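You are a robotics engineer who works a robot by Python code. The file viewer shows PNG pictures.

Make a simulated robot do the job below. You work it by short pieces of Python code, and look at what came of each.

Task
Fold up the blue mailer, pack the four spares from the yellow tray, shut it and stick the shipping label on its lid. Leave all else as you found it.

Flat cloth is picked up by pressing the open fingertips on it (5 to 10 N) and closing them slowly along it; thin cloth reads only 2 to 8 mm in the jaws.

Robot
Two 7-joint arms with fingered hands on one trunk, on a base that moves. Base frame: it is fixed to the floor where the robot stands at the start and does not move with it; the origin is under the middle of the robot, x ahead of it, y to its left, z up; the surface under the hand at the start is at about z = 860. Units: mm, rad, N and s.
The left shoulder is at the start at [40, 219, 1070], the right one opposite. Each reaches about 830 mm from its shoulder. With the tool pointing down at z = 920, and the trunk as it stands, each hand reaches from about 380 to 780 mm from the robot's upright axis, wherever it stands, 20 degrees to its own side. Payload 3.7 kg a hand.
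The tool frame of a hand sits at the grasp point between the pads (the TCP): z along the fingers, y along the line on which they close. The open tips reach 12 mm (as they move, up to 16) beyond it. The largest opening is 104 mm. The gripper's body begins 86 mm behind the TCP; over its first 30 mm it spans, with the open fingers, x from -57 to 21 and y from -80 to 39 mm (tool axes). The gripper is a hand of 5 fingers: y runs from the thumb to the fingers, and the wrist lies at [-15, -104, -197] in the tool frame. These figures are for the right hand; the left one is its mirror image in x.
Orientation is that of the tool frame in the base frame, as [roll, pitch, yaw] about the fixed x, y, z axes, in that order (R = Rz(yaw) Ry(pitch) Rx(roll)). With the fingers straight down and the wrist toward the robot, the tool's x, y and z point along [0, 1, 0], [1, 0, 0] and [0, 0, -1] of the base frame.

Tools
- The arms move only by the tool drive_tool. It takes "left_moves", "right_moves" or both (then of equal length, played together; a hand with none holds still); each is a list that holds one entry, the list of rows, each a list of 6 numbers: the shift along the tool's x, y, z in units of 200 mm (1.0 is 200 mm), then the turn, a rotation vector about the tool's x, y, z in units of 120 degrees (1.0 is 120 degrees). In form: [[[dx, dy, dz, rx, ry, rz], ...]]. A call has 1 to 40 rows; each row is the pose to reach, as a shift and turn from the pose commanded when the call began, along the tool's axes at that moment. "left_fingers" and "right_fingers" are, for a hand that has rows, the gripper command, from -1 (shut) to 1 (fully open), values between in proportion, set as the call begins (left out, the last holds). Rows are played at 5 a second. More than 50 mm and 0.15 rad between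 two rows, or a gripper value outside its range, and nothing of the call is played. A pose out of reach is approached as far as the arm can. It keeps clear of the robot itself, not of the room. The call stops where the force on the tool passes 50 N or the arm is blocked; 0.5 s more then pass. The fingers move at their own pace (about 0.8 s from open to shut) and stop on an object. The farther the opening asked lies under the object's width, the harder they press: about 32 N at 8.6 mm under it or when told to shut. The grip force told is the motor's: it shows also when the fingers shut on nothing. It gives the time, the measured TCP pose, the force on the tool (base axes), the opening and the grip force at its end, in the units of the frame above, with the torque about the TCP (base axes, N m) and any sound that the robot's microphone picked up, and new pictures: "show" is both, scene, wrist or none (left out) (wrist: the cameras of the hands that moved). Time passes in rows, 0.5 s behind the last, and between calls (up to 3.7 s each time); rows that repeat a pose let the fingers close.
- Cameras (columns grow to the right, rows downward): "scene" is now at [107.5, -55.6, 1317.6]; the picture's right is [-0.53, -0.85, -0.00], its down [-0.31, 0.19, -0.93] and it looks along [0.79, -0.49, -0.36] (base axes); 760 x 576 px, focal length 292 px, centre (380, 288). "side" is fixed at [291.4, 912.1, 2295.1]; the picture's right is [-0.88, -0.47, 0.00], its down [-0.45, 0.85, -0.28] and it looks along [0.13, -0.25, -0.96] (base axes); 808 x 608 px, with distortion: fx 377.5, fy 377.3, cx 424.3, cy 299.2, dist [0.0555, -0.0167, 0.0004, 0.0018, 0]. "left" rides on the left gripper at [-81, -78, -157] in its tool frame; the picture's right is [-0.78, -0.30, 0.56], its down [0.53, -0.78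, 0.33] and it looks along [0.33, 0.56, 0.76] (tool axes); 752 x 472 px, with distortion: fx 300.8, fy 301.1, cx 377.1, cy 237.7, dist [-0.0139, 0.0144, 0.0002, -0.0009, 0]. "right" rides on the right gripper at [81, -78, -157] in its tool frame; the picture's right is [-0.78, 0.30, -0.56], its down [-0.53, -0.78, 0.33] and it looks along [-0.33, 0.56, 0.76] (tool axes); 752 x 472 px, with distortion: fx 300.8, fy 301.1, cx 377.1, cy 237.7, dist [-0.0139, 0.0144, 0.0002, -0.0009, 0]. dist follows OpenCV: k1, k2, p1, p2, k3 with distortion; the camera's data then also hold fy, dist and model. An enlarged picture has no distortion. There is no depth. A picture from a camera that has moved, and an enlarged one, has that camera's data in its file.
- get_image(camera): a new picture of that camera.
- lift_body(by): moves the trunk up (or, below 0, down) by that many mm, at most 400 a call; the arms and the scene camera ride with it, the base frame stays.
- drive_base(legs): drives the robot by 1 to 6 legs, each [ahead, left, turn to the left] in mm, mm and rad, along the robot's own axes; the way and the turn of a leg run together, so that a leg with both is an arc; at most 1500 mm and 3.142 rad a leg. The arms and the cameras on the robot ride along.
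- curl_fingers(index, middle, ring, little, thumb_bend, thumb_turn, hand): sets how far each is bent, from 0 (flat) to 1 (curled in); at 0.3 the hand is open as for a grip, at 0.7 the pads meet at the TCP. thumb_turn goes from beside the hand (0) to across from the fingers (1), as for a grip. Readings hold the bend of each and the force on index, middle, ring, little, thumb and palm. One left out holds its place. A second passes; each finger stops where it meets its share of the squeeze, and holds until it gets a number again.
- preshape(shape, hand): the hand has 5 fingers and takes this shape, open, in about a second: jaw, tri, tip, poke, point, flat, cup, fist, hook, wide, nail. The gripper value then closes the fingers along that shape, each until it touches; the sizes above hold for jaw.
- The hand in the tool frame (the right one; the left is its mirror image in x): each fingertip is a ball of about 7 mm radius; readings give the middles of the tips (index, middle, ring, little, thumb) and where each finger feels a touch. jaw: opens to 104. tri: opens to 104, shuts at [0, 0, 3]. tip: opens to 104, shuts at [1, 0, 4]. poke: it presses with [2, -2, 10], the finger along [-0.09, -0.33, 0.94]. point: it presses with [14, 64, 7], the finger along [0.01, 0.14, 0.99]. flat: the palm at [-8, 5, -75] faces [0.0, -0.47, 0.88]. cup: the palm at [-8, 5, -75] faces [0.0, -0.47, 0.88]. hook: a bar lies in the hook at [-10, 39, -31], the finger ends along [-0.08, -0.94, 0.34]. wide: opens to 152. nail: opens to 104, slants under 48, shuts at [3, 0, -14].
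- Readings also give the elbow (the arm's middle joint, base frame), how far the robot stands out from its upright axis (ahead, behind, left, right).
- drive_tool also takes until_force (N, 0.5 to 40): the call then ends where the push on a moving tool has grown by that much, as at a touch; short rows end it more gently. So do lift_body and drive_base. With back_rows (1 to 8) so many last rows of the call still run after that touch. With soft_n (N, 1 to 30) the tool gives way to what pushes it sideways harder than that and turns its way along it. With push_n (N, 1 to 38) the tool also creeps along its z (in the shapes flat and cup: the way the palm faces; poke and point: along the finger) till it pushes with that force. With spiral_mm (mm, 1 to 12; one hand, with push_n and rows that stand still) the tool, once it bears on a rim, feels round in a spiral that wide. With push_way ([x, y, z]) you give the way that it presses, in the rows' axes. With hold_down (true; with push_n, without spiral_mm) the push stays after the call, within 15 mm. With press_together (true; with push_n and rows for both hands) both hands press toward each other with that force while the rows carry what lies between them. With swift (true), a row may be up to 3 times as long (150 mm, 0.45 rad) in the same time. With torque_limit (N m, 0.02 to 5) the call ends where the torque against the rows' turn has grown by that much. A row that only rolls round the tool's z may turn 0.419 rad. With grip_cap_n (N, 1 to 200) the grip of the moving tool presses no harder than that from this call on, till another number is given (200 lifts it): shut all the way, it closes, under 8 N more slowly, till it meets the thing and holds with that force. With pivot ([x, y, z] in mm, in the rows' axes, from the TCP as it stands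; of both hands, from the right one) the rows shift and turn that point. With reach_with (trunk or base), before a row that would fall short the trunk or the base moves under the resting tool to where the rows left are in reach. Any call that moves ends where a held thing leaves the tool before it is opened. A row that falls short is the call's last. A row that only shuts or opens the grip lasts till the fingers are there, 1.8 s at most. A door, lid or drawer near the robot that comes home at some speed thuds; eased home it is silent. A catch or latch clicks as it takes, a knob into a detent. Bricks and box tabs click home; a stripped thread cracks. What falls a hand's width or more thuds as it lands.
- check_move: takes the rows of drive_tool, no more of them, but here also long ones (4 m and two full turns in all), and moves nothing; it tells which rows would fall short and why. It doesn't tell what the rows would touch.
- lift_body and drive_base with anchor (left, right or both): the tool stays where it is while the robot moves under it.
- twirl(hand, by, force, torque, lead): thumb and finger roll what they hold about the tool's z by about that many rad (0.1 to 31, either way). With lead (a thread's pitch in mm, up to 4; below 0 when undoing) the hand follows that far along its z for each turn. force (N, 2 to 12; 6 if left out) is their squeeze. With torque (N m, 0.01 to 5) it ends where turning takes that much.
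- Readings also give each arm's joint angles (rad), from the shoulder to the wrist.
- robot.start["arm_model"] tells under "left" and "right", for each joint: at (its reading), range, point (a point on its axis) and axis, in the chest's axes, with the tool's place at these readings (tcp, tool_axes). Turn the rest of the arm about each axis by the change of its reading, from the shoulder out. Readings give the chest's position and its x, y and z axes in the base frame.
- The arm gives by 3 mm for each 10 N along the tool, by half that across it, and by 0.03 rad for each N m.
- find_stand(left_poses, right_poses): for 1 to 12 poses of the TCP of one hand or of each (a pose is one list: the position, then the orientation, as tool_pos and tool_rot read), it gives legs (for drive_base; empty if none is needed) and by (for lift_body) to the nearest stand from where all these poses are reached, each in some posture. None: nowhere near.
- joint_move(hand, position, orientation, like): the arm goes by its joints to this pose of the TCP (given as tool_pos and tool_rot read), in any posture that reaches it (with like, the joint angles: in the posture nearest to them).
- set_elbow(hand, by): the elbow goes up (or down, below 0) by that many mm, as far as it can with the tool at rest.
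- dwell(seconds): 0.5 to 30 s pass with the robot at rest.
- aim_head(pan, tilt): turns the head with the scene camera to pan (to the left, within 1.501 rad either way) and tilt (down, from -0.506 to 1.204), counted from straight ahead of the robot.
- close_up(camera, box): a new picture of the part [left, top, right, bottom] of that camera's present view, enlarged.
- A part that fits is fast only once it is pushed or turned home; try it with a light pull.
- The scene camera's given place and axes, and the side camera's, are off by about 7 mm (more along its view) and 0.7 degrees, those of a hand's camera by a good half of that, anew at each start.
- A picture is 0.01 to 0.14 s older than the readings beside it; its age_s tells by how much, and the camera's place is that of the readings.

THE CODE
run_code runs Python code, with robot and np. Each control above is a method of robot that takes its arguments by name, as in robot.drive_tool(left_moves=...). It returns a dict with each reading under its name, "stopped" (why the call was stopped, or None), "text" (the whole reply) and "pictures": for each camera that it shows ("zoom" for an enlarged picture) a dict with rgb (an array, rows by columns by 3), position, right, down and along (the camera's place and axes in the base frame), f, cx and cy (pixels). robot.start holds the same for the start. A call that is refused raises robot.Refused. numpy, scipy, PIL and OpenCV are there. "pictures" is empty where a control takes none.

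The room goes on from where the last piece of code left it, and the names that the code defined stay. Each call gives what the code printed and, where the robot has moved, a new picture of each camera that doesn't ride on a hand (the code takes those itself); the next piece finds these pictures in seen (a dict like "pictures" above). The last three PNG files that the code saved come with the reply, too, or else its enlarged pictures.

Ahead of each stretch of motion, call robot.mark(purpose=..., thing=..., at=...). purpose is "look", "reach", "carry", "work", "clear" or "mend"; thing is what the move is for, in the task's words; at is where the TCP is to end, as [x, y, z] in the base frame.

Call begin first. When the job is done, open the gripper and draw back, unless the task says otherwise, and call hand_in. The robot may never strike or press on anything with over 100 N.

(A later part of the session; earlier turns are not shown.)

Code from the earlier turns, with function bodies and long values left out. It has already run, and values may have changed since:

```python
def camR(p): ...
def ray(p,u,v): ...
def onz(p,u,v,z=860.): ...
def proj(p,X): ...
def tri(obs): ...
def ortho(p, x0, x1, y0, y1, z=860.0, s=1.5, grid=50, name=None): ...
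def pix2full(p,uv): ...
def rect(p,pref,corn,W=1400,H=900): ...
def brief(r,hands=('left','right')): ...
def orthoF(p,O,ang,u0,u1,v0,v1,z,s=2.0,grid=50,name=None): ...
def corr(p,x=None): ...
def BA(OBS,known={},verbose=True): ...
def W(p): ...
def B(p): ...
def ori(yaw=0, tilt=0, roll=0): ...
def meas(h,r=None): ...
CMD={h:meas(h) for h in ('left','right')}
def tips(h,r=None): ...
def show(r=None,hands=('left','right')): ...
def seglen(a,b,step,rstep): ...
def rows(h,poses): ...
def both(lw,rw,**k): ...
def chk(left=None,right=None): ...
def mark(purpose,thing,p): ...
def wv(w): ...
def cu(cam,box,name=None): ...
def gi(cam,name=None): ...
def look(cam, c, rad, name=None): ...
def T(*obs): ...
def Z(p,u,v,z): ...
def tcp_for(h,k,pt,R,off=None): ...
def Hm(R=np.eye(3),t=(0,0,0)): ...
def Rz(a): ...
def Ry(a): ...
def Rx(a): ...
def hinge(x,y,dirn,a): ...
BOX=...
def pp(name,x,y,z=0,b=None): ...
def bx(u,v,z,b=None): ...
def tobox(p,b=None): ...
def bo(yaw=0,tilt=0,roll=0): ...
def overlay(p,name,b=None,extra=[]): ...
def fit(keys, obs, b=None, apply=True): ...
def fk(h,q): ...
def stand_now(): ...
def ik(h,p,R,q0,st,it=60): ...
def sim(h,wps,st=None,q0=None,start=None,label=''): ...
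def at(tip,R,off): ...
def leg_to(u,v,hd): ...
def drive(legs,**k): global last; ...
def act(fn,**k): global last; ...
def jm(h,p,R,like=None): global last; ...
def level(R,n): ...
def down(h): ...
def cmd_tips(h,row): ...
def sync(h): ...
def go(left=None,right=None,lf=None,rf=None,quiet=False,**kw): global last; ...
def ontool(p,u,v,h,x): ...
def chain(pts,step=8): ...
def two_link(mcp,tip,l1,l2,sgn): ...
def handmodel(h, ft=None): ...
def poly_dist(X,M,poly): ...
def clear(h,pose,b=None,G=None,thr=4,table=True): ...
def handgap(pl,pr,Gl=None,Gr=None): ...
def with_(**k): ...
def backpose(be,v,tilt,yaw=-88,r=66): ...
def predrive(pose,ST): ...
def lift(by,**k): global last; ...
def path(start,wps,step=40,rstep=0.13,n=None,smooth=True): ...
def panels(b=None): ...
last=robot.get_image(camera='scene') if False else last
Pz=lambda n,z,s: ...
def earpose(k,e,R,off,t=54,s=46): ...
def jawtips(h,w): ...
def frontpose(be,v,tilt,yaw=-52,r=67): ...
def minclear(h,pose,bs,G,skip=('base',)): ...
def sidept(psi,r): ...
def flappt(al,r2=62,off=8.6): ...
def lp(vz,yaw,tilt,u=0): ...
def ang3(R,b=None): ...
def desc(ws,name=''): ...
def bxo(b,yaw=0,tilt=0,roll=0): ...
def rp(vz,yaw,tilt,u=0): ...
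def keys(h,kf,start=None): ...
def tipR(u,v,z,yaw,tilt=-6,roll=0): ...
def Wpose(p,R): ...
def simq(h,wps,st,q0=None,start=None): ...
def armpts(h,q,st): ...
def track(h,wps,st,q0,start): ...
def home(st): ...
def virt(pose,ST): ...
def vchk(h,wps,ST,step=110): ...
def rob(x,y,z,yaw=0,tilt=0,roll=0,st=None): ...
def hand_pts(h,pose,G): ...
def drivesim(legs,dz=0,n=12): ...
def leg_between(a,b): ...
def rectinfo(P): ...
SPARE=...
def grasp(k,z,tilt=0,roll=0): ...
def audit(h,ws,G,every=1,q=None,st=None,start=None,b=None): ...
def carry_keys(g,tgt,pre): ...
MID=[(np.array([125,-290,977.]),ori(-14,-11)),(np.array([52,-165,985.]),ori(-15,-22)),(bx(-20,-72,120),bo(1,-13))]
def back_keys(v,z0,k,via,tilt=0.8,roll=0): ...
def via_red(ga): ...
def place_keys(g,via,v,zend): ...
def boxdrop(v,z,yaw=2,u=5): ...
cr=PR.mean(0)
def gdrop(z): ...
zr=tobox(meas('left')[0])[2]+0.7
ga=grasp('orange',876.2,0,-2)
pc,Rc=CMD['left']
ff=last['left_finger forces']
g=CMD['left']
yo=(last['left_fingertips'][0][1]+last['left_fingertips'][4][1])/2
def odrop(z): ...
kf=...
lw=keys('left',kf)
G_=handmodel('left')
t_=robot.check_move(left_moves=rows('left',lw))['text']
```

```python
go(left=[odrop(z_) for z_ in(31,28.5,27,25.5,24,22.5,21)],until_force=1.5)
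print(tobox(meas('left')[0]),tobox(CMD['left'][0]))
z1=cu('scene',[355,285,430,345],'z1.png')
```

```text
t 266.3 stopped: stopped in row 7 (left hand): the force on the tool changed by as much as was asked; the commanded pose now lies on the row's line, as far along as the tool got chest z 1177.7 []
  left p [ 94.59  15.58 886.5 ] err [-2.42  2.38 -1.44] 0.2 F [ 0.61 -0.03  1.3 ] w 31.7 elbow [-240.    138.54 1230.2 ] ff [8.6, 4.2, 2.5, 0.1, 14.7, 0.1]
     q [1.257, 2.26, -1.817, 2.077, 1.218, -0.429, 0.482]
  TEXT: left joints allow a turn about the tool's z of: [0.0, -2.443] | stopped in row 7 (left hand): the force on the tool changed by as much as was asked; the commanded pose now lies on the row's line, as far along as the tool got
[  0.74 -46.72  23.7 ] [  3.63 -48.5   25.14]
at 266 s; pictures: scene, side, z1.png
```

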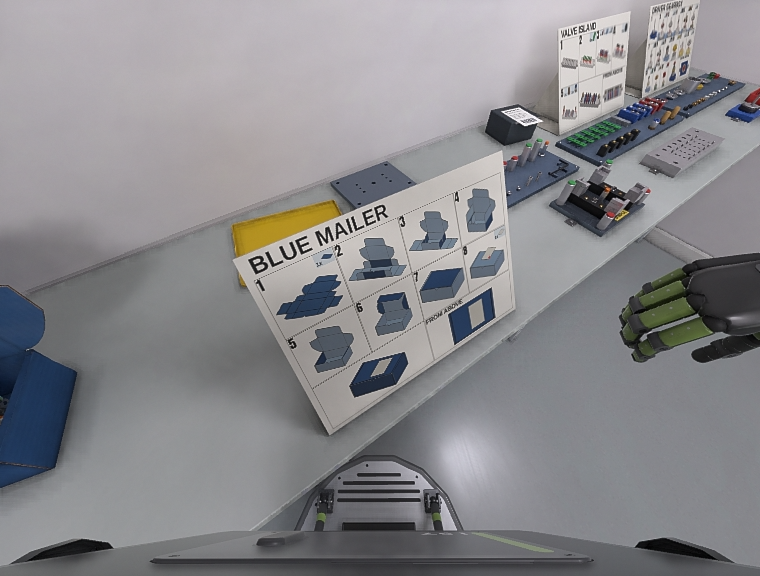

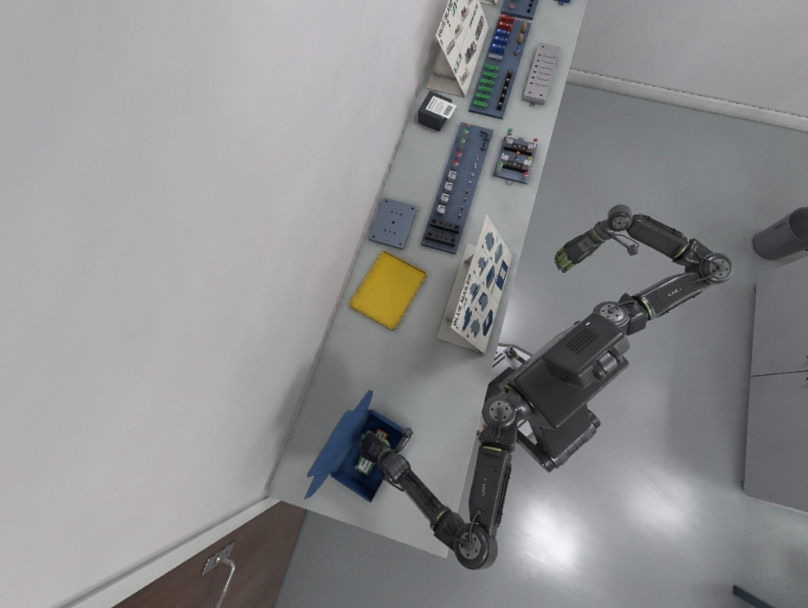

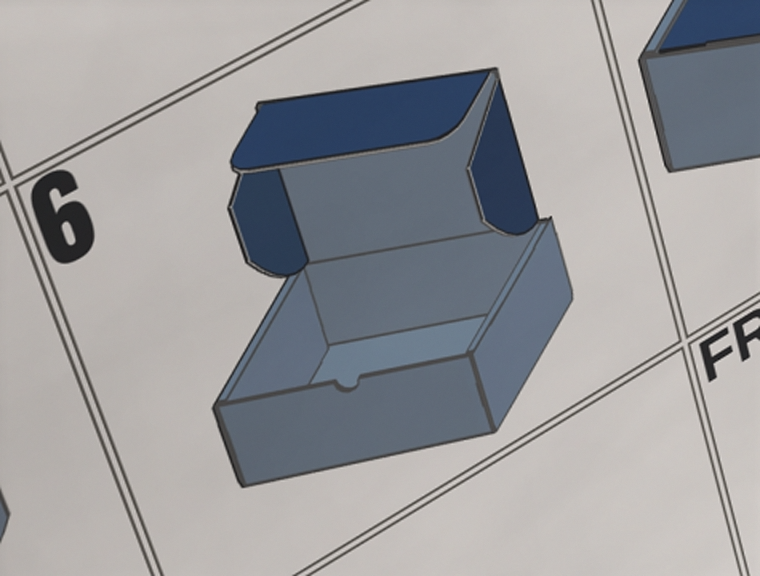

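```python
def lidf(b=None):
    M=panels(b)['lid'][0];return M[:3,3],M[:3,0],M[:3,1],M[:3,2]
print([tobox(lidf()[0])]+[Rz(BOX['th'])[:3,:3].T@e for e in lidf()[1:]])
def tuckpose(lam,phi,beta,t=60,v=-5,back=None):
    b=with_(lid=lam,tuck=phi,**({'back':back} if back else {}));a2=b['back']-90+lam+phi
    return (pp('tuck',t,v,0,b),bo(0,a2+beta)),b
def flappose(sg,lam,dl,beta,x=114,d=46,gam=48,back=None,out=0):
    b=with_(lid=lam,dL=dl,dR=dl,**({'back':back} if back else {}));H,ex,ev,en=lidf(b)
    c,s_=np.cos(np.radians(dl)),np.sin(np.radians(dl))
    dd=sg*ev*c+en*s_;no=sg*ev*s_-en*c
    z=-(np.cos(np.radians(gam))*ex+np.sin(np.radians(gam))*dd)
    P=H+x*ex+sg*107.4*ev+d*dd-out*z
    cb,sb=np.cos(np.radians(beta)),np.sin(np.radians(beta))
    z2=z*cb-no*sb;y2=no*cb+z*sb
    return (P-z2*3,np.c_[np.cross(y2,z2),y2,z2]),b
Gs={h:handmodel(h,jawtips(h,3)) for h in('left','right')};Go={h:handmodel(h,jawtips(h,50)) for h in('left','right')}
TK=[(0.5,0,18),(9,4,12),(14,18,6),(16,40,0),(16,62,-6),(16,80,-12),(16,96,-18)]
FL=[(4,3,-10,85),(5,20,-5,85),(6,45,5,85),(7,70,16,85),(8,95,26,86),(20,96,26,88),(32,96,26,89),(41,96,26,90)]
for D in(570,540):
    c=bx(-D,0,0);STc=(c[0],c[1],BOX['th'],1180);print(STc)
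    wt=[tuckpose(*a)[0] for a in TK]
    qL=np.array([1.2,.5,-1.1,1.3,1.2,-1.2,0.3]);qR=qL.copy()
    st0=(bx(-30,-10,160),bo(0))
    o=track('left',[st0]+wt,STc,qL,rob(500,100,1000,-10,st=STc))
    for x in o: print('  tuck e%.0f m%.2f/%d'%(x['err'],x['mg'],x['j']),x['q'],tobox(x['J'][3]).round(0),tobox(x['J'][5]).round(0))
    for h,sg,q_,s0 in[('left',1,o[-1]['q'],wt[-1]),('right',-1,np.array(last['right_joint angles']),rob(255,-330,1055,85,st=STc))]:
        wf=[flappose(sg,4,3,-10,out=50)[0]]+[flappose(sg,*a[:3],back=a[3])[0] for a in FL]
        for x in track(h,wf,STc,q_,s0): print('  ',h,'e%.0f m%.2f/%d card %.0f'%(x['err'],x['mg'],x['j'],x['card']),x['q'],tobox(x['J'][3]).round(0),tobox(x['J'][5]).round(0))
    break
BOX['tuck']=55
for a in FL:
    (pl,b),(pr,_)=flappose(1,*a[:3],back=a[3]),flappose(-1,*a[:3],back=a[3])
    print(a,tobox(pl[0]).round(0),clear('left',pl,b,Gs['left'],thr=8),handgap(pl,pr,Gs['left'],Gs['right']))
BOX['tuck']=0
for a in TK:
    p_,b=tuckpose(*a);print(a,tobox(p_[0]).round(0),clear('left',p_,b,Gs['left'],thr=10))
```

```text
[array([85.17, -0.  , 78.23]), array([0.09, 0.  , 1.  ]), array([-0.,  1.,  0.]), array([-1.  , -0.  ,  0.09])]
(np.float64(-451.42102986045325), np.float64(188.20966549228024), -12.865578516298724, 1180)
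  tuck e0 m0.33/6 [ 1.4   0.22 -1.22  1.6   0.78 -1.68  1.19] [-222.  272.  271.] [-134.    5.  357.]
  tuck e0 m0.46/2 [ 1.64  0.06 -1.17  1.03  0.73 -1.4   0.88] [-215.  221.  349.] [-43.  10. 457.]
  tuck e0 m0.53/6 [ 1.6   0.17 -1.2   1.36  0.63 -1.48  1.05] [-216.  256.  334.] [-96.  10. 439.]
  tuck e0 m0.48/6 [ 1.54  0.27 -1.29  1.69  0.38 -1.53  1.26] [-221.  286.  312.] [-158.   10.  391.]
  tuck e0 m0.43/6 [ 1.45  0.32 -1.47  1.9  -0.05 -1.58  1.47] [-226.  302.  282.] [-207.   10.  309.]
  tuck e0 m0.39/6 [ 1.36  0.32 -1.65  1.91 -0.47 -1.62  1.63] [-232.  302.  252.] [-222.   10.  227.]
  tuck e0 m0.35/6 [ 1.29  0.3  -1.78  1.8  -0.77 -1.66  1.76] [-236.  295.  229.] [-216.   10.  163.]
  tuck e0 m0.31/6 [ 1.24  0.26 -1.86  1.64 -0.98 -1.7   1.88] [-239.  283.  211.] [-200.   10.  110.]
   left e0 m0.64/3 card 778 [ 1.84  0.88 -1.92  1.43  1.87 -0.38  0.88] [-320.  453.  369.] [-57. 326. 338.]
   left e0 m0.47/3 card 739 [ 1.88  0.79 -2.1   1.48  1.65 -0.21  1.19] [-303.  433.  379.] [-59. 289. 304.]
   left e0 m0.62/3 card 711 [ 1.82  0.84 -1.95  1.69  0.85 -0.53  2.06] [-311.  445.  365.] [-97. 251. 309.]
   left e0 m0.55/7 card 669 [ 1.78  0.79 -1.84  1.84  0.72 -0.96  2.46] [-298.  432.  361.] [-130.  195.  317.]
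   left e0 m0.21/7 card 625 [ 1.75  0.67 -1.79  1.88  0.73 -1.28  2.79] [-274.  402.  360.] [-147.  140.  321.]
   left e0 m0.02/7 card 572 [ 1.48  0.52 -1.46  1.85  0.59 -1.68  2.98] [-247.  360.  293.] [-157.   82.  316.]
   left e0 m0.02/7 card 577 [ 1.14  0.52 -1.32  2.02  0.07 -1.78  2.98] [-270.  361.  204.] [-209.   78.  251.]
   left e0 m0.02/7 card 584 [ 0.86  0.51 -1.27  2.05 -0.4  -1.7   2.98] [-311.  360.  136.] [-242.   78.  182.]
   left e0 m0.02/7 card 586 [ 0.56  0.46 -1.12  1.99 -0.8  -1.5   2.98] [-368.  345.   75.] [-257.   78.  125.]
   right e0 m1.08/4 card 151 [ 1.27  0.85 -1.03  1.43  1.41 -0.77  0.91] [-316. -444.  264.] [ -57. -326.  338.]
   right e0 m1.04/4 card 166 [ 1.23  0.8  -1.08  1.48  1.27 -0.69  1.05] [-309. -433.  249.] [ -59. -289.  304.]
   right e0 m0.83/4 card 194 [ 1.21  0.82 -1.09  1.69  0.84 -0.86  1.6 ] [-315. -438.  246.] [ -97. -252.  309.]
   right e0 m0.67/4 card 213 [ 1.19  0.75 -1.07  1.84  0.59 -1.23  2.05] [-301. -420.  237.] [-130. -196.  317.]
   right e0 m0.46/6 card 217 [ 1.19  0.61 -1.07  1.88  0.47 -1.55  2.38] [-278. -385.  227.] [-147. -140.  321.]
   right e0 m0.19/6 card 225 [ 1.17  0.44 -1.08  1.85  0.33 -1.81  2.7 ] [-257. -337.  212.] [-156.  -82.  316.]
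   right e0 m0.12/7 card 220 [ 1.04  0.5  -1.2   2.03 -0.   -1.78  2.88] [-280. -353.  179.] [-209.  -78.  252.]
   right e0 m0.02/7 card 226 [ 0.85  0.52 -1.26  2.06 -0.4  -1.69  2.98] [-313. -359.  136.] [-242.  -78.  182.]
   right e0 m0.02/7 card 256 [ 0.55  0.47 -1.11  2.   -0.8  -1.49  2.98] [-370. -344.   76.] [-257.  -78.  125.]
(4, 3, -10, 85) [ 83. 156. 194.] ['index-dL 0', 'middle-dL 0', 'ring-dL 0', 'thumb-dL 1'] (286, 'index', 'index')
(5, 20, -5, 85) [ 68. 153. 194.] ['index-dL 0', 'middle-dL 0', 'ring-dL 1', 'thumb-dL 1'] (280, 'thumb', 'thumb')
(6, 45, 5, 85) [ 49. 142. 194.] ['index-dL -0', 'middle-dL -0', 'ring-dL 1', 'thumb-dL 1'] (237, 'camera', 'camera')
(7, 70, 16, 85) [ 35. 125. 193.] ['index-dL -0', 'middle-dL -1', 'ring-dL 2', 'thumb-dL 1'] (181, 'flange', 'flange')
(8, 95, 26, 86) [ 27. 105. 191.] ['index-dL -1', 'middle-dL -1', 'ring-dL 1', 'thumb-dL 0'] (64, 'flange', 'flange')
(20, 96, 26, 88) [ -1. 104. 174.] ['index-dL -1', 'middle-dL -1', 'ring-dL 1', 'thumb-dL 0'] (57, 'flange', 'flange')
(32, 96, 26, 89) [-22. 104. 153.] ['index-dL -1', 'middle-dL -1', 'ring-dL 1', 'thumb-dL 0'] (57, 'flange', 'flange')
(41, 96, 26, 90) [-35. 104. 135.] ['index-dL -1', 'middle-dL -1', 'ring-dL 1', 'little-sL 2', 'little-r1L 2', 'little-r2L 4', 'thumb-dL 0'] (57, 'flange', 'flange')
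(0.5, 0, 18) [104.  -5. 288.] ['index-tuck -1', 'middle-tuck 1', 'ring-tuck 1', 'little-tuck -1', 'thumb-tuck -0']
(9, 4, 12) [ 68.  -5. 288.] ['index-tuck 0', 'middle-tuck 1', 'ring-tuck 1', 'little-tuck 0', 'thumb-tuck 0']
(14, 18, 6) [ 36.  -5. 281.] ['index-tuck 0', 'middle-tuck 0', 'ring-tuck 1', 'little-tuck 2', 'thumb-tuck 1']
(16, 40, 0) [ 11.  -5. 264.] ['index-tuck 0', 'middle-tuck 0', 'ring-tuck 1', 'little-tuck 3', 'thumb-tuck 1']
(16, 62, -6) [  1.  -5. 244.] ['index-tuck -0', 'middle-tuck -0', 'ring-tuck 1', 'little-tuck 4', 'thumb-tuck 1']
(16, 80, -12) [ -2.  -5. 226.] ['index-tuck -1', 'middle-tuck -1', 'ring-tuck 1', 'little-tuck 5', 'thumb-tuck 2']
(16, 96, -18) [  0.  -5. 209.] ['index-tuck -2', 'middle-tuck -2', 'ring-tuck 1', 'little-tuck 6', 'thumb-tuck 2']
at 266 s; pictures: none, as the robot has not moved
```

```python
def flappose(sg,lam,dl,beta,lag=0,x=108,d=45,gam=25,back=None,out=0,b0=None):
    b=dict(b0 or BOX);b.update(lid=lam,dL=dl,dR=dl,**({'back':back} if back else {}));H,ex,ev,en=lidf(b)
    def fr(a):
        c,s_=np.cos(np.radians(a)),np.sin(np.radians(a));return sg*ev*c+en*s_,sg*ev*s_-en*c
    dd,no=fr(dl);P=H+x*ex+sg*107.4*ev+d*dd
    zf=-(np.cos(np.radians(gam))*ex+np.sin(np.radians(gam))*dd)
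    dd,no=fr(dl-lag)
    z=-(np.cos(np.radians(gam))*ex+np.sin(np.radians(gam))*dd)
    cb,sb=np.cos(np.radians(beta)),np.sin(np.radians(beta))
    z2=z*cb-no*sb;y2=no*cb+z*sb
    return (P-z2*3-out*zf,np.c_[np.cross(y2,z2),y2,z2]),b
bT=with_(tuck=52)
for D,gam,be,lag in[(570,25,20,24),(570,35,20,24),(620,25,20,24),(620,35,20,24),(620,35,25,15),(570,15,22,24)]:
    c=bx(-D,0,0);STc=(c[0],c[1],BOX['th'],1180)
    F2=[(4,3,0,-5,85),(6,45,be*.4,lag*.3,85),(8,95,be,lag,86),(25,96,be,lag,88),(42,96,be,lag,90)]
    wf=[flappose(-1,4,3,0,-5,gam=gam,out=45,b0=bT)[0]]+[flappose(-1,*a[:4],back=a[4],gam=gam,b0=bT)[0] for a in F2]
    o=track('right',wf,STc,np.array(last['right_joint angles']),rob(255,-330,1055,85,st=STc))
    print((D,gam,be,lag),' | '.join('e%.0f m%.2f/%d'%(x['err'],x['mg'],x['j']) for x in o),o[-1]['q'],tobox(o[-1]['J'][3]).round(0),tobox(o[-1]['J'][5]).round(0))
    for a in F2:
        (pl,b),(pr,_)=flappose(1,*a[:4],back=a[4],gam=gam,b0=bT),flappose(-1,*a[:4],back=a[4],gam=gam,b0=bT)
        print('      ',[c_ for c_ in clear('left',pl,b,Gs['left'],thr=14) if '-dL' not in c_],handgap(pl,pr,Gs['left'],Gs['right'])[0],end='')
    print()
```

```text
(570, 25, 20, 24) e0 m0.74/6 | e0 m0.81/6 | e0 m0.51/6 | e0 m0.23/6 | e0 m0.31/6 | e0 m0.31/7 [ 0.99  0.65 -1.35  2.13 -0.14 -1.61  2.7 ] [-308. -393.  177.] [-243. -108.  200.]
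       [] 221       [] 153       ['thumb-tuck 12'] 118       ['thumb-tuck 11'] 116       ['thumb-tuck 11'] 116
(570, 35, 20, 24) e0 m0.89/6 | e0 m0.97/6 | e0 m0.70/6 | e0 m0.36/6 | e0 m0.42/7 | e0 m0.18/7 [ 0.92  0.68 -1.4   2.11 -0.38 -1.49  2.82] [-324. -402.  164.] [-251. -118.  163.]
       [] 282       [] 208       [] 142       [] 136       ['little-sL 11', 'little-r1L 11'] 136
(620, 25, 20, 24) e0 m0.80/6 | e0 m0.86/2 | e0 m0.62/6 | e0 m0.35/6 | e0 m0.44/6 | e0 m0.32/7 [ 1.03  0.61 -1.33  1.95 -0.09 -1.47  2.68] [-346. -382.  184.] [-243. -108.  200.]
       [] 221       [] 153       ['thumb-tuck 12'] 118       ['thumb-tuck 11'] 116       ['thumb-tuck 11'] 116
(620, 35, 20, 24) e0 m0.92/6 | e0 m0.92/2 | e0 m0.80/6 | e0 m0.48/6 | e0 m0.46/7 | e0 m0.18/7 [ 0.96  0.64 -1.37  1.94 -0.33 -1.37  2.82] [-360. -390.  170.] [-251. -118.  163.]
       [] 282       [] 208       [] 142       [] 136       ['little-sL 11', 'little-r1L 11'] 136
(620, 35, 25, 15) e0 m0.92/6 | e0 m0.92/2 | e0 m0.78/6 | e0 m0.45/6 | e0 m0.35/7 | e0 m0.09/7 [ 0.94  0.62 -1.33  1.94 -0.3  -1.38  2.91] [-361. -387.  164.] [-251. -115.  165.]
       [] 282       [] 212       [] 137       [] 130       ['little-eFL 14', 'little-sL 6', 'little-r1L 6', 'little-r2L 10'] 130
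(570, 15, 22, 24) e0 m0.60/6 | e0 m0.67/6 | e0 m0.35/6 | e0 m0.13/6 | e0 m0.21/6 | e0 m0.32/6 [ 1.01  0.61 -1.23  2.12  0.09 -1.68  2.55] [-299. -383.  179.] [-227. -105.  237.]
       [] 156       [] 102       ['thumb-tuck -2'] 107       ['thumb-tuck -3'] 107       ['thumb-tuck -3'] 107
at 266 s; pictures: none, as the robot has not moved
```

```python
c=bx(-590,0,0);STc=(c[0],c[1],BOX['th'],1180)
lw=keys('left',[(1,odrop(25.5)),(3,odrop(65)),(6,(bx(-10,-10,135),bo(2,0)))])
print([minclear('left',w_,[panels()],Go['left']) for w_ in lw]);chk(lw)
mark('clear','spare: RAIL BRUSH',lw[-1][0])
go(left=lw,lf=wv(52))
lg=leg_between(stand_now(),STc);print(lg)
for r_ in drivesim([lg],n=8): print(r_[0],r_[2])
sd=look('side',bx(0,0,40),200,'sd.png');l=gi('left','l.png')
```

```text
[(20.2, 'back'), (21.4, 'front'), (23.8, 'lid'), (27.6, 'lid'), (34.5, 'lid'), (43.2, 'lid')]
every row is in reach
left fingertips at the last pose, as now bent (base frame): [[404.0, 1117.0, 994.0], [404.0, 1134.0, 994.0], [403.0, 1150.0, 998.0], [399.0, 1165.0, 1010.0], [354.0, 1122.0, 995.0]]
t 269.5 stopped: None chest z 1178.6 []
  left p [ 90.92  55.59 997.6 ] err [-1.35  1.54 -0.58] 0.2 F [-0.11  0.43 -0.6 ] w 51.8 elbow [-285.92  125.18 1264.9 ] ff [0.0, 0.0, 0.0, 0.0, 0.0, 0.0]
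     q [1.199, 2.435, -1.471, 2.035, 1.758, -0.674, 0.012]
  TEXT: left joints allow a turn about the tool's z of: [3.142, -2.618]
[-276.5376428979063, 454.95912220789006, 0.3850840257767932]
[-400.0, -266.0, -32.0] right card 185 box 631
[-401.0, -199.0, -29.0] right card 170 box 587
[-405.0, -133.0, -27.0] right card 158 box 548
[-412.0, -66.0, -24.0] right card 149 box 494
[-422.0, -1.0, -21.0] right card 144 box 434
[-435.0, 65.0, -18.0] right card 160 box 378
[-451.0, 129.0, -16.0] right card 205 box 330
[-471.0, 193.0, -13.0] right card 240 box 294
at 270 s; pictures: scene, side, sd.png, l.png
```

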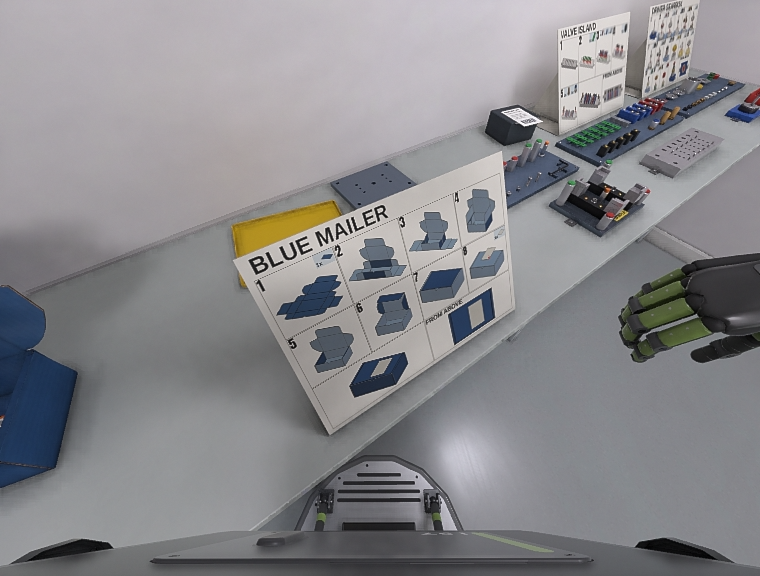

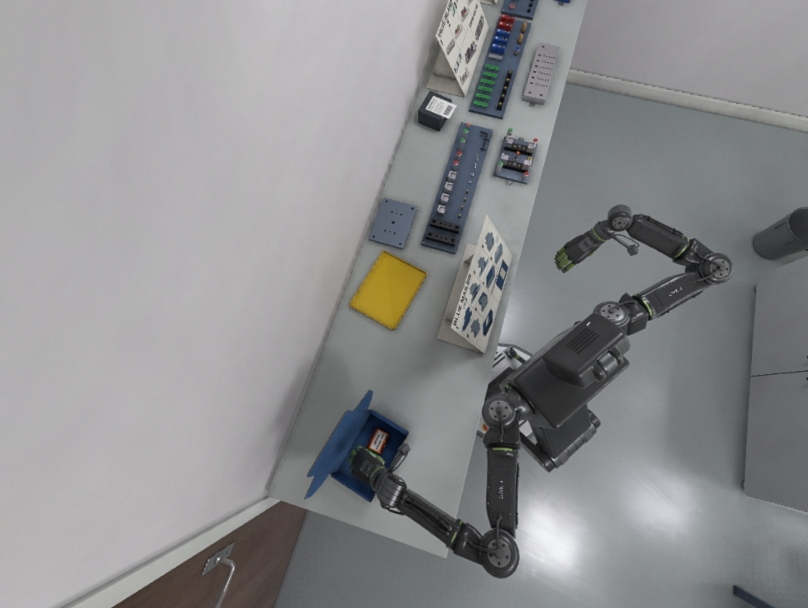

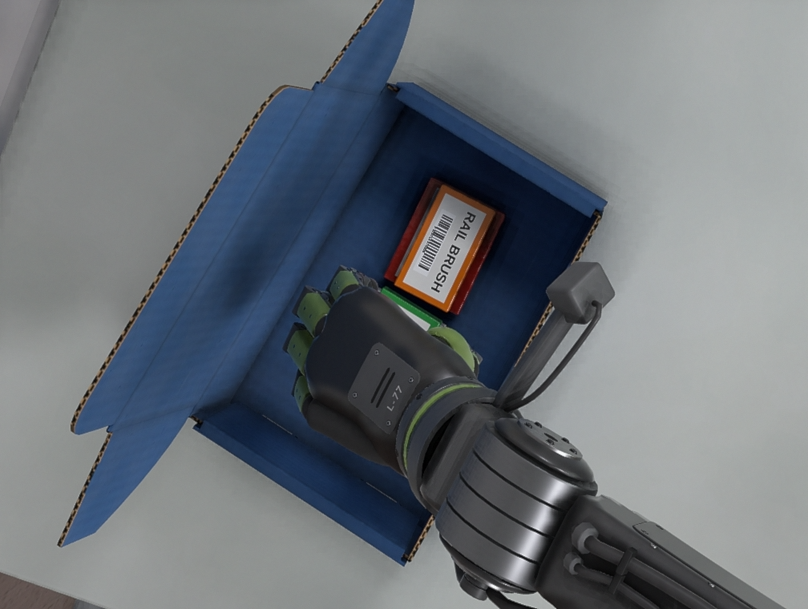

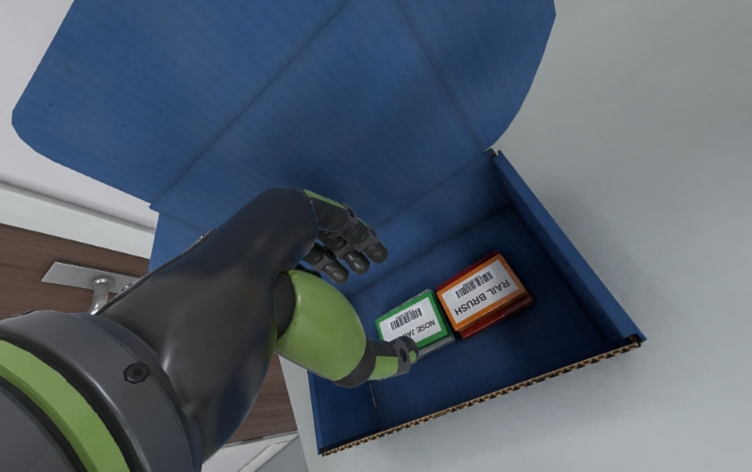

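```python
mark('reach','tuck flap of the mailer lid',bx(104,25,288))
drive([lg],anchor='left')
print([l_ for l_ in last['text'].split('\n') if not l_.startswith(('left_','right_'))])
s=gi('scene');sd=look('side',bx(30,0,100),230,'sd.png');l=gi('left','l.png')
```

```text
stand [-465.5  189.   -12.4 1178.3]
t 280.7 stopped: None chest z 1178.3 []
  left p [ 93.9   55.17 995.7 ] err [ 0.81 -1.47 -1.49] 0.2 F [0.58 0.8  0.9 ] w 51.8 elbow [ -74.53  361.03 1106.4 ] ff [0.0, 0.0, 0.0, 0.0, 0.0, 0.0]
     q [1.312, 0.168, -1.152, 1.452, 0.66, -1.628, 1.091]
  right p [-290.08 -187.11 1055.2 ] err [ 0.59 -1.28  0.41] 0.2 F [-0.06  0.22  0.  ] w 52.0 elbow [-600.75 -321.94 1225.8 ] ff [0.0, 0.0, 0.0, 0.1, 0.0, 0.0]
     q [1.061, 1.859, -0.883, 2.197, 2.377, -1.349, -1.133]
['clock: 280.7', 'trunk travel left (down, up): [-417.0, 55.0]', 'robot x, y, heading: [-192.6, 1140.1, -0.009]', 'stands out: [645.0, 332.0, 324.0, 598.0]', 'chest position: [-193.7, 1138.3, 1178.3]', 'chest axes: [[0.9999, -0.0108, -0.0015], [0.0108, 0.9999, 0.0015], [0.0015, -0.0015, 1.0]]', 'head pan, tilt: [0.0, 0.922]']
at 281 s; pictures: scene, side, sd.png, l.png
```

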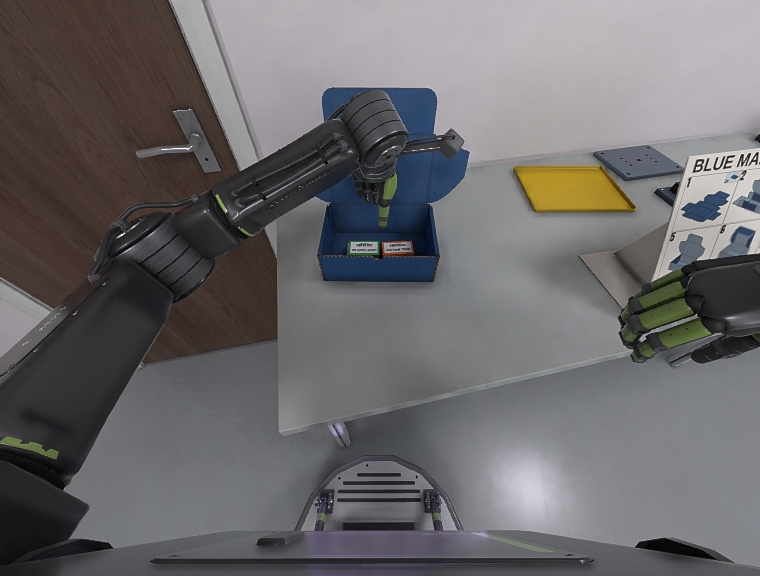

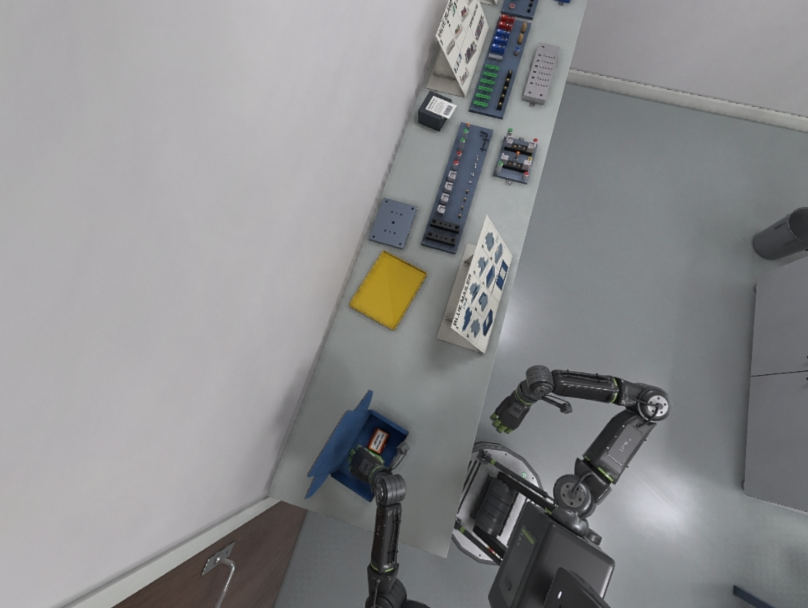

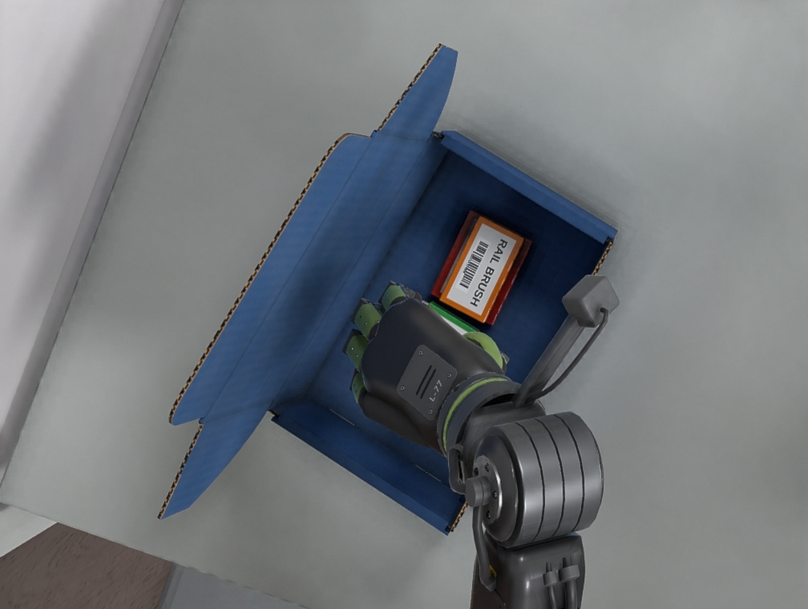

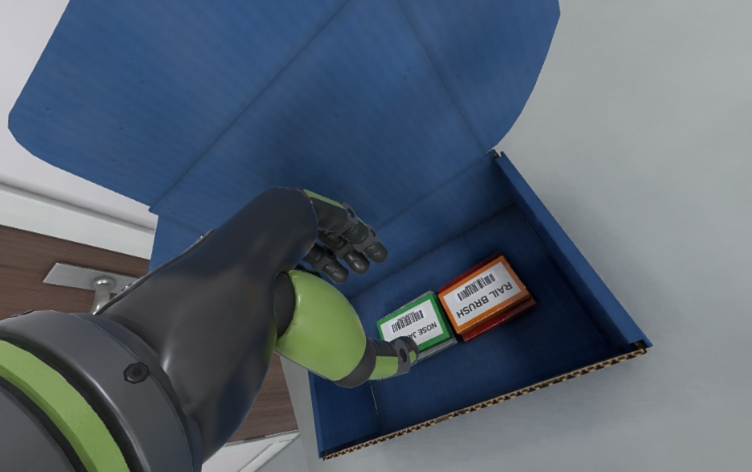

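```python
s=cu('scene',[270,75,490,295],'s.png')
overlay(l,'o1.png');overlay(s,'o2.png')
```

```text
at 281 s; pictures: s.png, o1.png, o2.png
```

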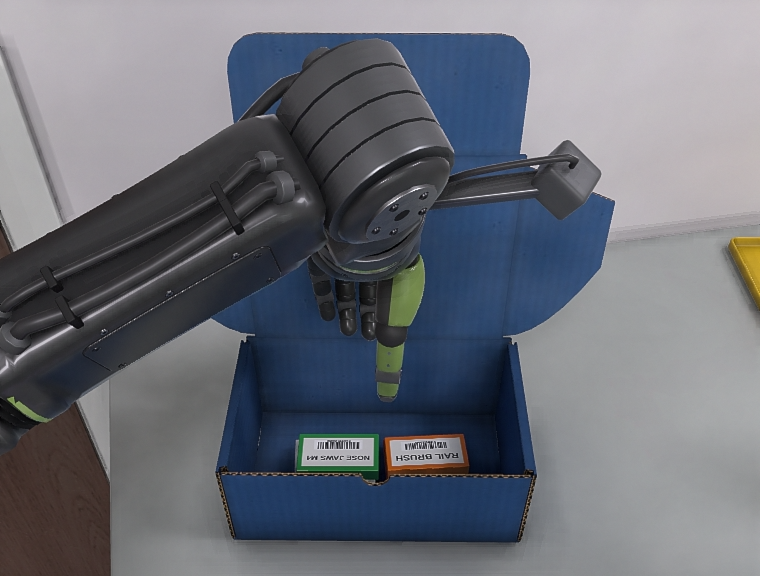

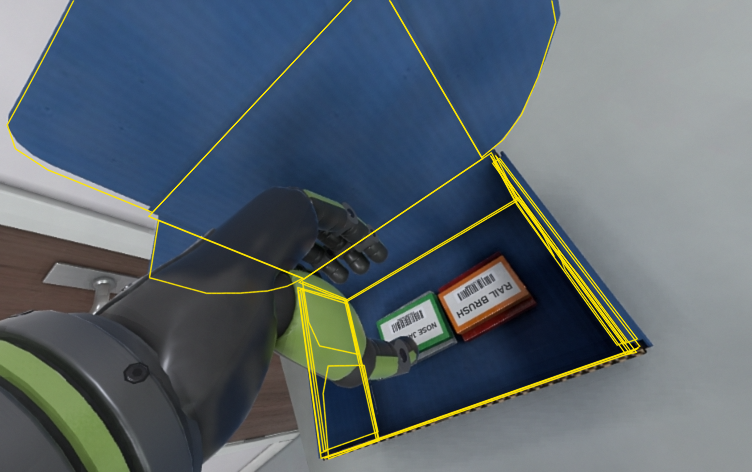

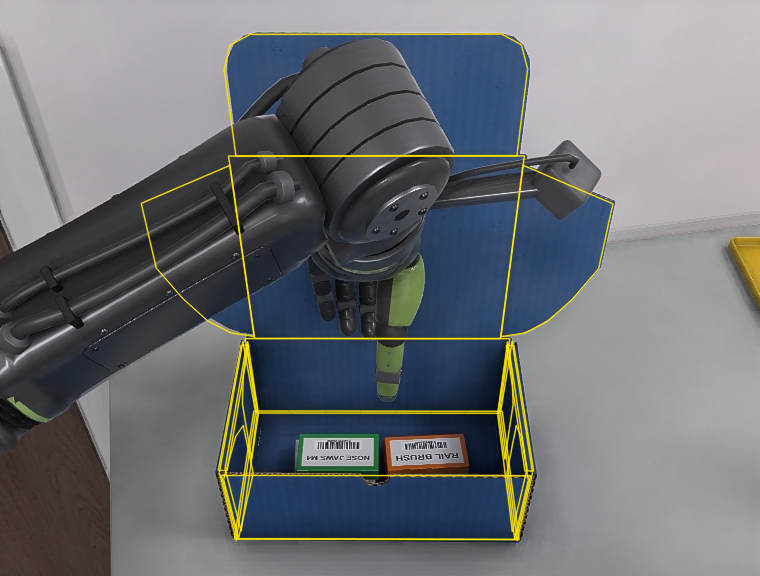

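```python
ob=[(s,223,473,'front',79,-115.5),(s,530,477,'front',79,115.5),(s,252,335,'lid',0,107.4),(s,503,337,'lid',0,-107.4),(s,527,155,'lid',150.5,-107.4),(s,614,201,'dR',71,118),(s,602,266,'dR',71,66),(l,149,209,'lid',150.5,107.4),(l,643,349,'front',79,115.5),(sd,441,45,'dR',71,118),(sd,161,517,'dL',71,-118),(sd,372,133,'lid',150.5,-107.4),(sd,199,422,'lid',150.5,107.4),(sd,612,240,'front',79,115.5),(sd,449,533,'sL',81.5,77.5,-1.4),(sd,272,420,'sL',81.5,-77.5,-1.4),(sd,444,130,'sR',81.5,77.5,-1.4),(sd,618,234,'sR',81.5,-77.5,-1.4)]
nb=dict(BOX);fit(['u','v','th','front','back','lid','dL','dR'],ob)
print([tobox(Z(sd,*c,1165)) for c in[(342,138),(172,410),(255,277)]],tobox(pp('tuck',75,0)))
BOX['tuck']=0
TV=25
TK=[(BOX['lid'],0,20),(9,4,13),(14,18,6),(16,40,0),(16,62,-6),(16,80,-12),(16,94,-17)]
wt=[tuckpose(*a,v=TV)[0] for a in TK]
zt=wt[0][1][:,2]
app=[(bx(-2,8,235),bo(1,8)),(bx(40,20,318),bo(0,16)),(wt[0][0]-zt*42+[0,0,2],wt[0][1]),wt[0]]
lw=keys('left',[(3,app[0]),(6,app[1]),(8,app[2]),(11,app[3])])
print([minclear('left',w_,[panels()],Go['left']) for w_ in lw])
lw2=keys('left',[(2*i+2,w_) for i,w_ in enumerate(wt[1:])],start=wt[0])
chk(lw+lw2)
```

```text
{'u': 102.5, 'v': 60.2, 'th': -13.2, 'front': 89.4, 'back': 82.0, 'lid': 2.5, 'dL': 2.6, 'dR': 1.6} res mm [1.32 1.31 4.14 0.88 0.75 0.37 1.7  1.97 0.85 0.28 0.07 2.63 0.85 0.66 1.08 0.84 1.1  3.21]
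[array([104.74, -99.5 , 302.2 ]), array([107.88,  90.78, 302.2 ]), array([106.44,  -0.25, 302.2 ])] [110.01   0.   302.31]
[(51.0, 'lid'), (53.9, 'tuck'), (55.0, 'tuck'), (52.4, 'tuck'), (45.3, 'tuck'), (35.0, 'tuck'), (20.9, 'tuck'), (29.2, 'tuck'), (28.6, 'tuck'), (23.3, 'tuck'), (19.1, 'tuck')]
!! step too long left 16.4 0.163
every row is in reach
left fingertips at the last pose, as now bent (base frame): [[406.0, 1149.0, 1110.0], [406.0, 1166.0, 1110.0], [403.0, 1182.0, 1111.0], [391.0, 1198.0, 1113.0], [399.0, 1155.0, 1043.0]]
at 281 s; pictures: scene, side
```

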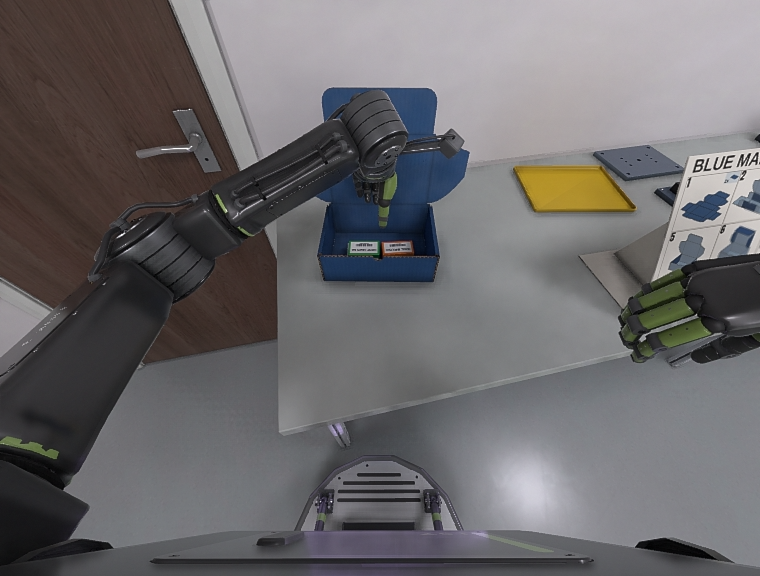

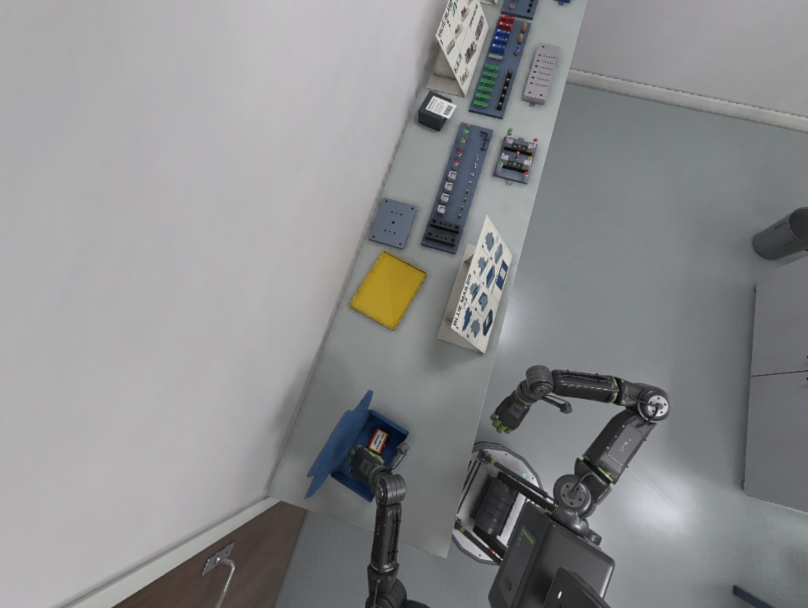

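```python
BOX.update(back=83.5,lid=1.3)
TK[0]=(1.3,0,20)
wt=[tuckpose(*a,v=TV)[0] for a in TK];zt=wt[0][1][:,2]
app=[(bx(-2,8,235),bo(1,8)),(bx(40,20,320),bo(0,15)),(wt[0][0]-zt*42+[0,0,2],wt[0][1]),wt[0]]
lw=keys('left',[(3,app[0]),(6,app[1]),(8,app[2]),(11,app[3]),(12,app[3])])
mark('reach','tuck flap of the mailer lid',wt[0][0])
go(left=lw,lf=wv(46))
l=gi('left','l.png');sd=look('side',bx(60,0,200),200,'sd.png')
print(tobox(meas('left')[0]))
```

```text
t 284.3 stopped: None chest z 1178.4 []
  left p [ 212.16   59.8  1151.1 ] err [ 1.25 -0.67  0.35] 0.1 F [ 0.98  0.3  -0.1 ] w 44.2 elbow [ -70.08  341.81 1196.1 ] ff [0.0, 0.0, 0.0, 0.1, 0.1, 0.0]
     q [1.595, 0.11, -1.079, 1.056, 0.663, -1.381, 0.799]
  TEXT: left joints allow a turn about the tool's z of: [1.222, -0.873]
[106.86  24.58 288.3 ]
at 284 s; pictures: scene, side, l.png, sd.png
```

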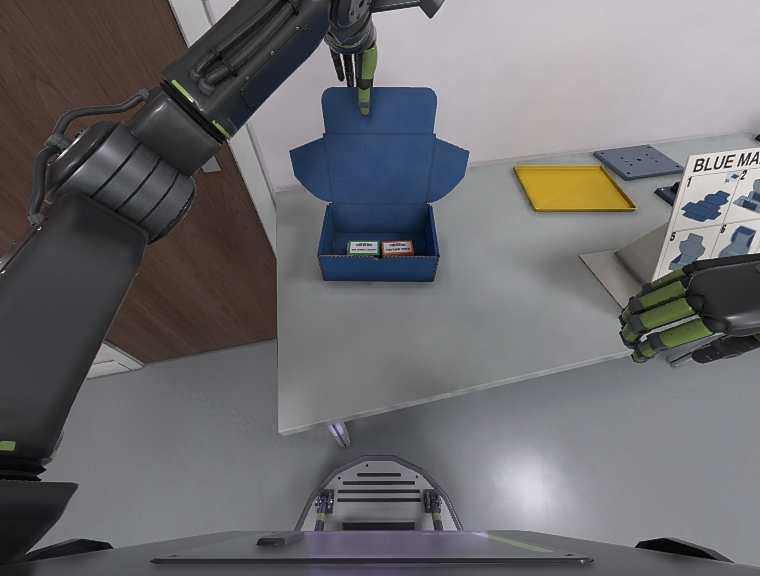

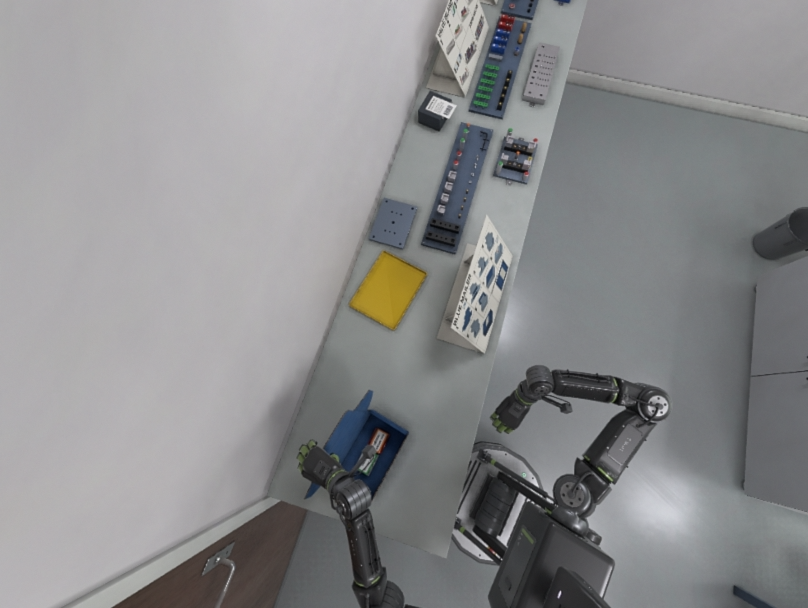

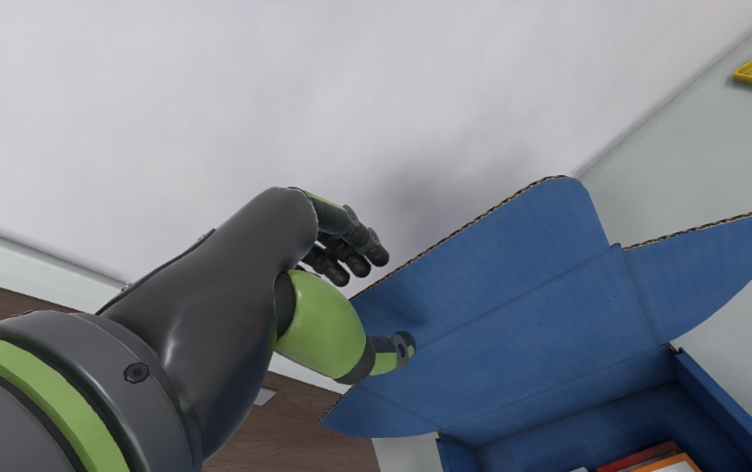

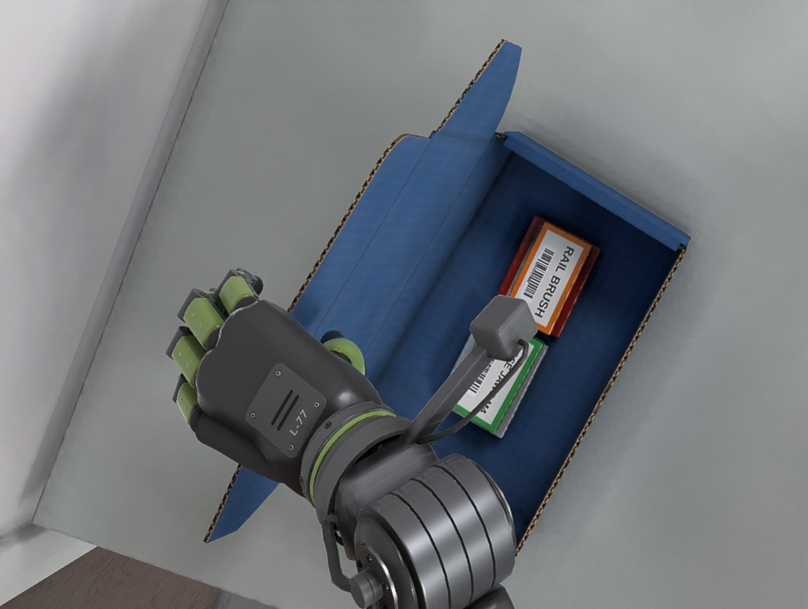

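```python
go(left=[CMD['left']]*5,lf=-1,grip_cap_n=12)
print(last['left_fingertips'],last['left_touch'],last['left_gripper_force'])
ff=last['left_finger forces']
if ff[4]>5:
    mark('work','fold the tuck flap of the lid',wt[-1][0])
    go(left=keys('left',[(3,wt[1]),(6,wt[2]),(9,wt[3])]))
    print(last['left_fingertips'],last['left_touch'])
s=cu('scene',[250,60,510,300],'s.png');r=gi('right','r.png');l=gi('left','l.png')
```

```text
t 287.4 stopped: None chest z 1178.4 []
  left p [ 212.2   60.  1151.1] err [ 1.32 -0.49  0.69] 0.2 F [-0.3   0.98  2.9 ] w 0.2 elbow [ -70.08  341.81 1196.1 ] ff [6.7, 1.1, 2.9, 1.5, 12.6, 0.1]
     q [1.595, 0.11, -1.077, 1.051, 0.668, -1.377, 0.791]
  TEXT: left joints allow a turn about the tool's z of: [1.222, -0.873]
[[-6.8, 2.9, 4.2], [11.6, 5.2, 2.4], [28.0, 3.6, 1.2], [42.7, 7.6, -12.0], [0.2, -9.9, 2.6]] [[-6.1, -0.7, 3.1], [9.7, -0.9, 0.5], [27.8, -1.4, -0.9], [43.4, 1.6, -14.3], [0.1, -4.9, 5.1]] 11.9
t 289.7 stopped: None chest z 1177.2 []
  left p [ 119.88   80.68 1135.4 ] err [-3.73  0.07  6.87] 0.5 F [-2.3  -0.74 10.3 ] w 0.2 elbow [ -70.02  433.75 1110.6 ] ff [7.8, 2.5, 4.6, 0.4, 12.3, 0.1]
     q [1.318, 0.391, -1.271, 1.922, -0.07, -1.475, 1.297]
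  TEXT: left joints allow a turn about the tool's z of: [1.396, -1.396]
[[-5.5, 4.5, 5.1], [11.4, 4.7, 1.8], [28.0, 3.6, 1.2], [42.7, 7.6, -12.0], [0.1, -8.5, 3.4]] [[-6.8, 1.1, 3.0], [10.5, 0.4, 0.5], [28.3, -1.1, -1.0], None, [-0.1, -3.5, 3.7]]
at 290 s; pictures: scene, side, s.png, r.png, l.png
```

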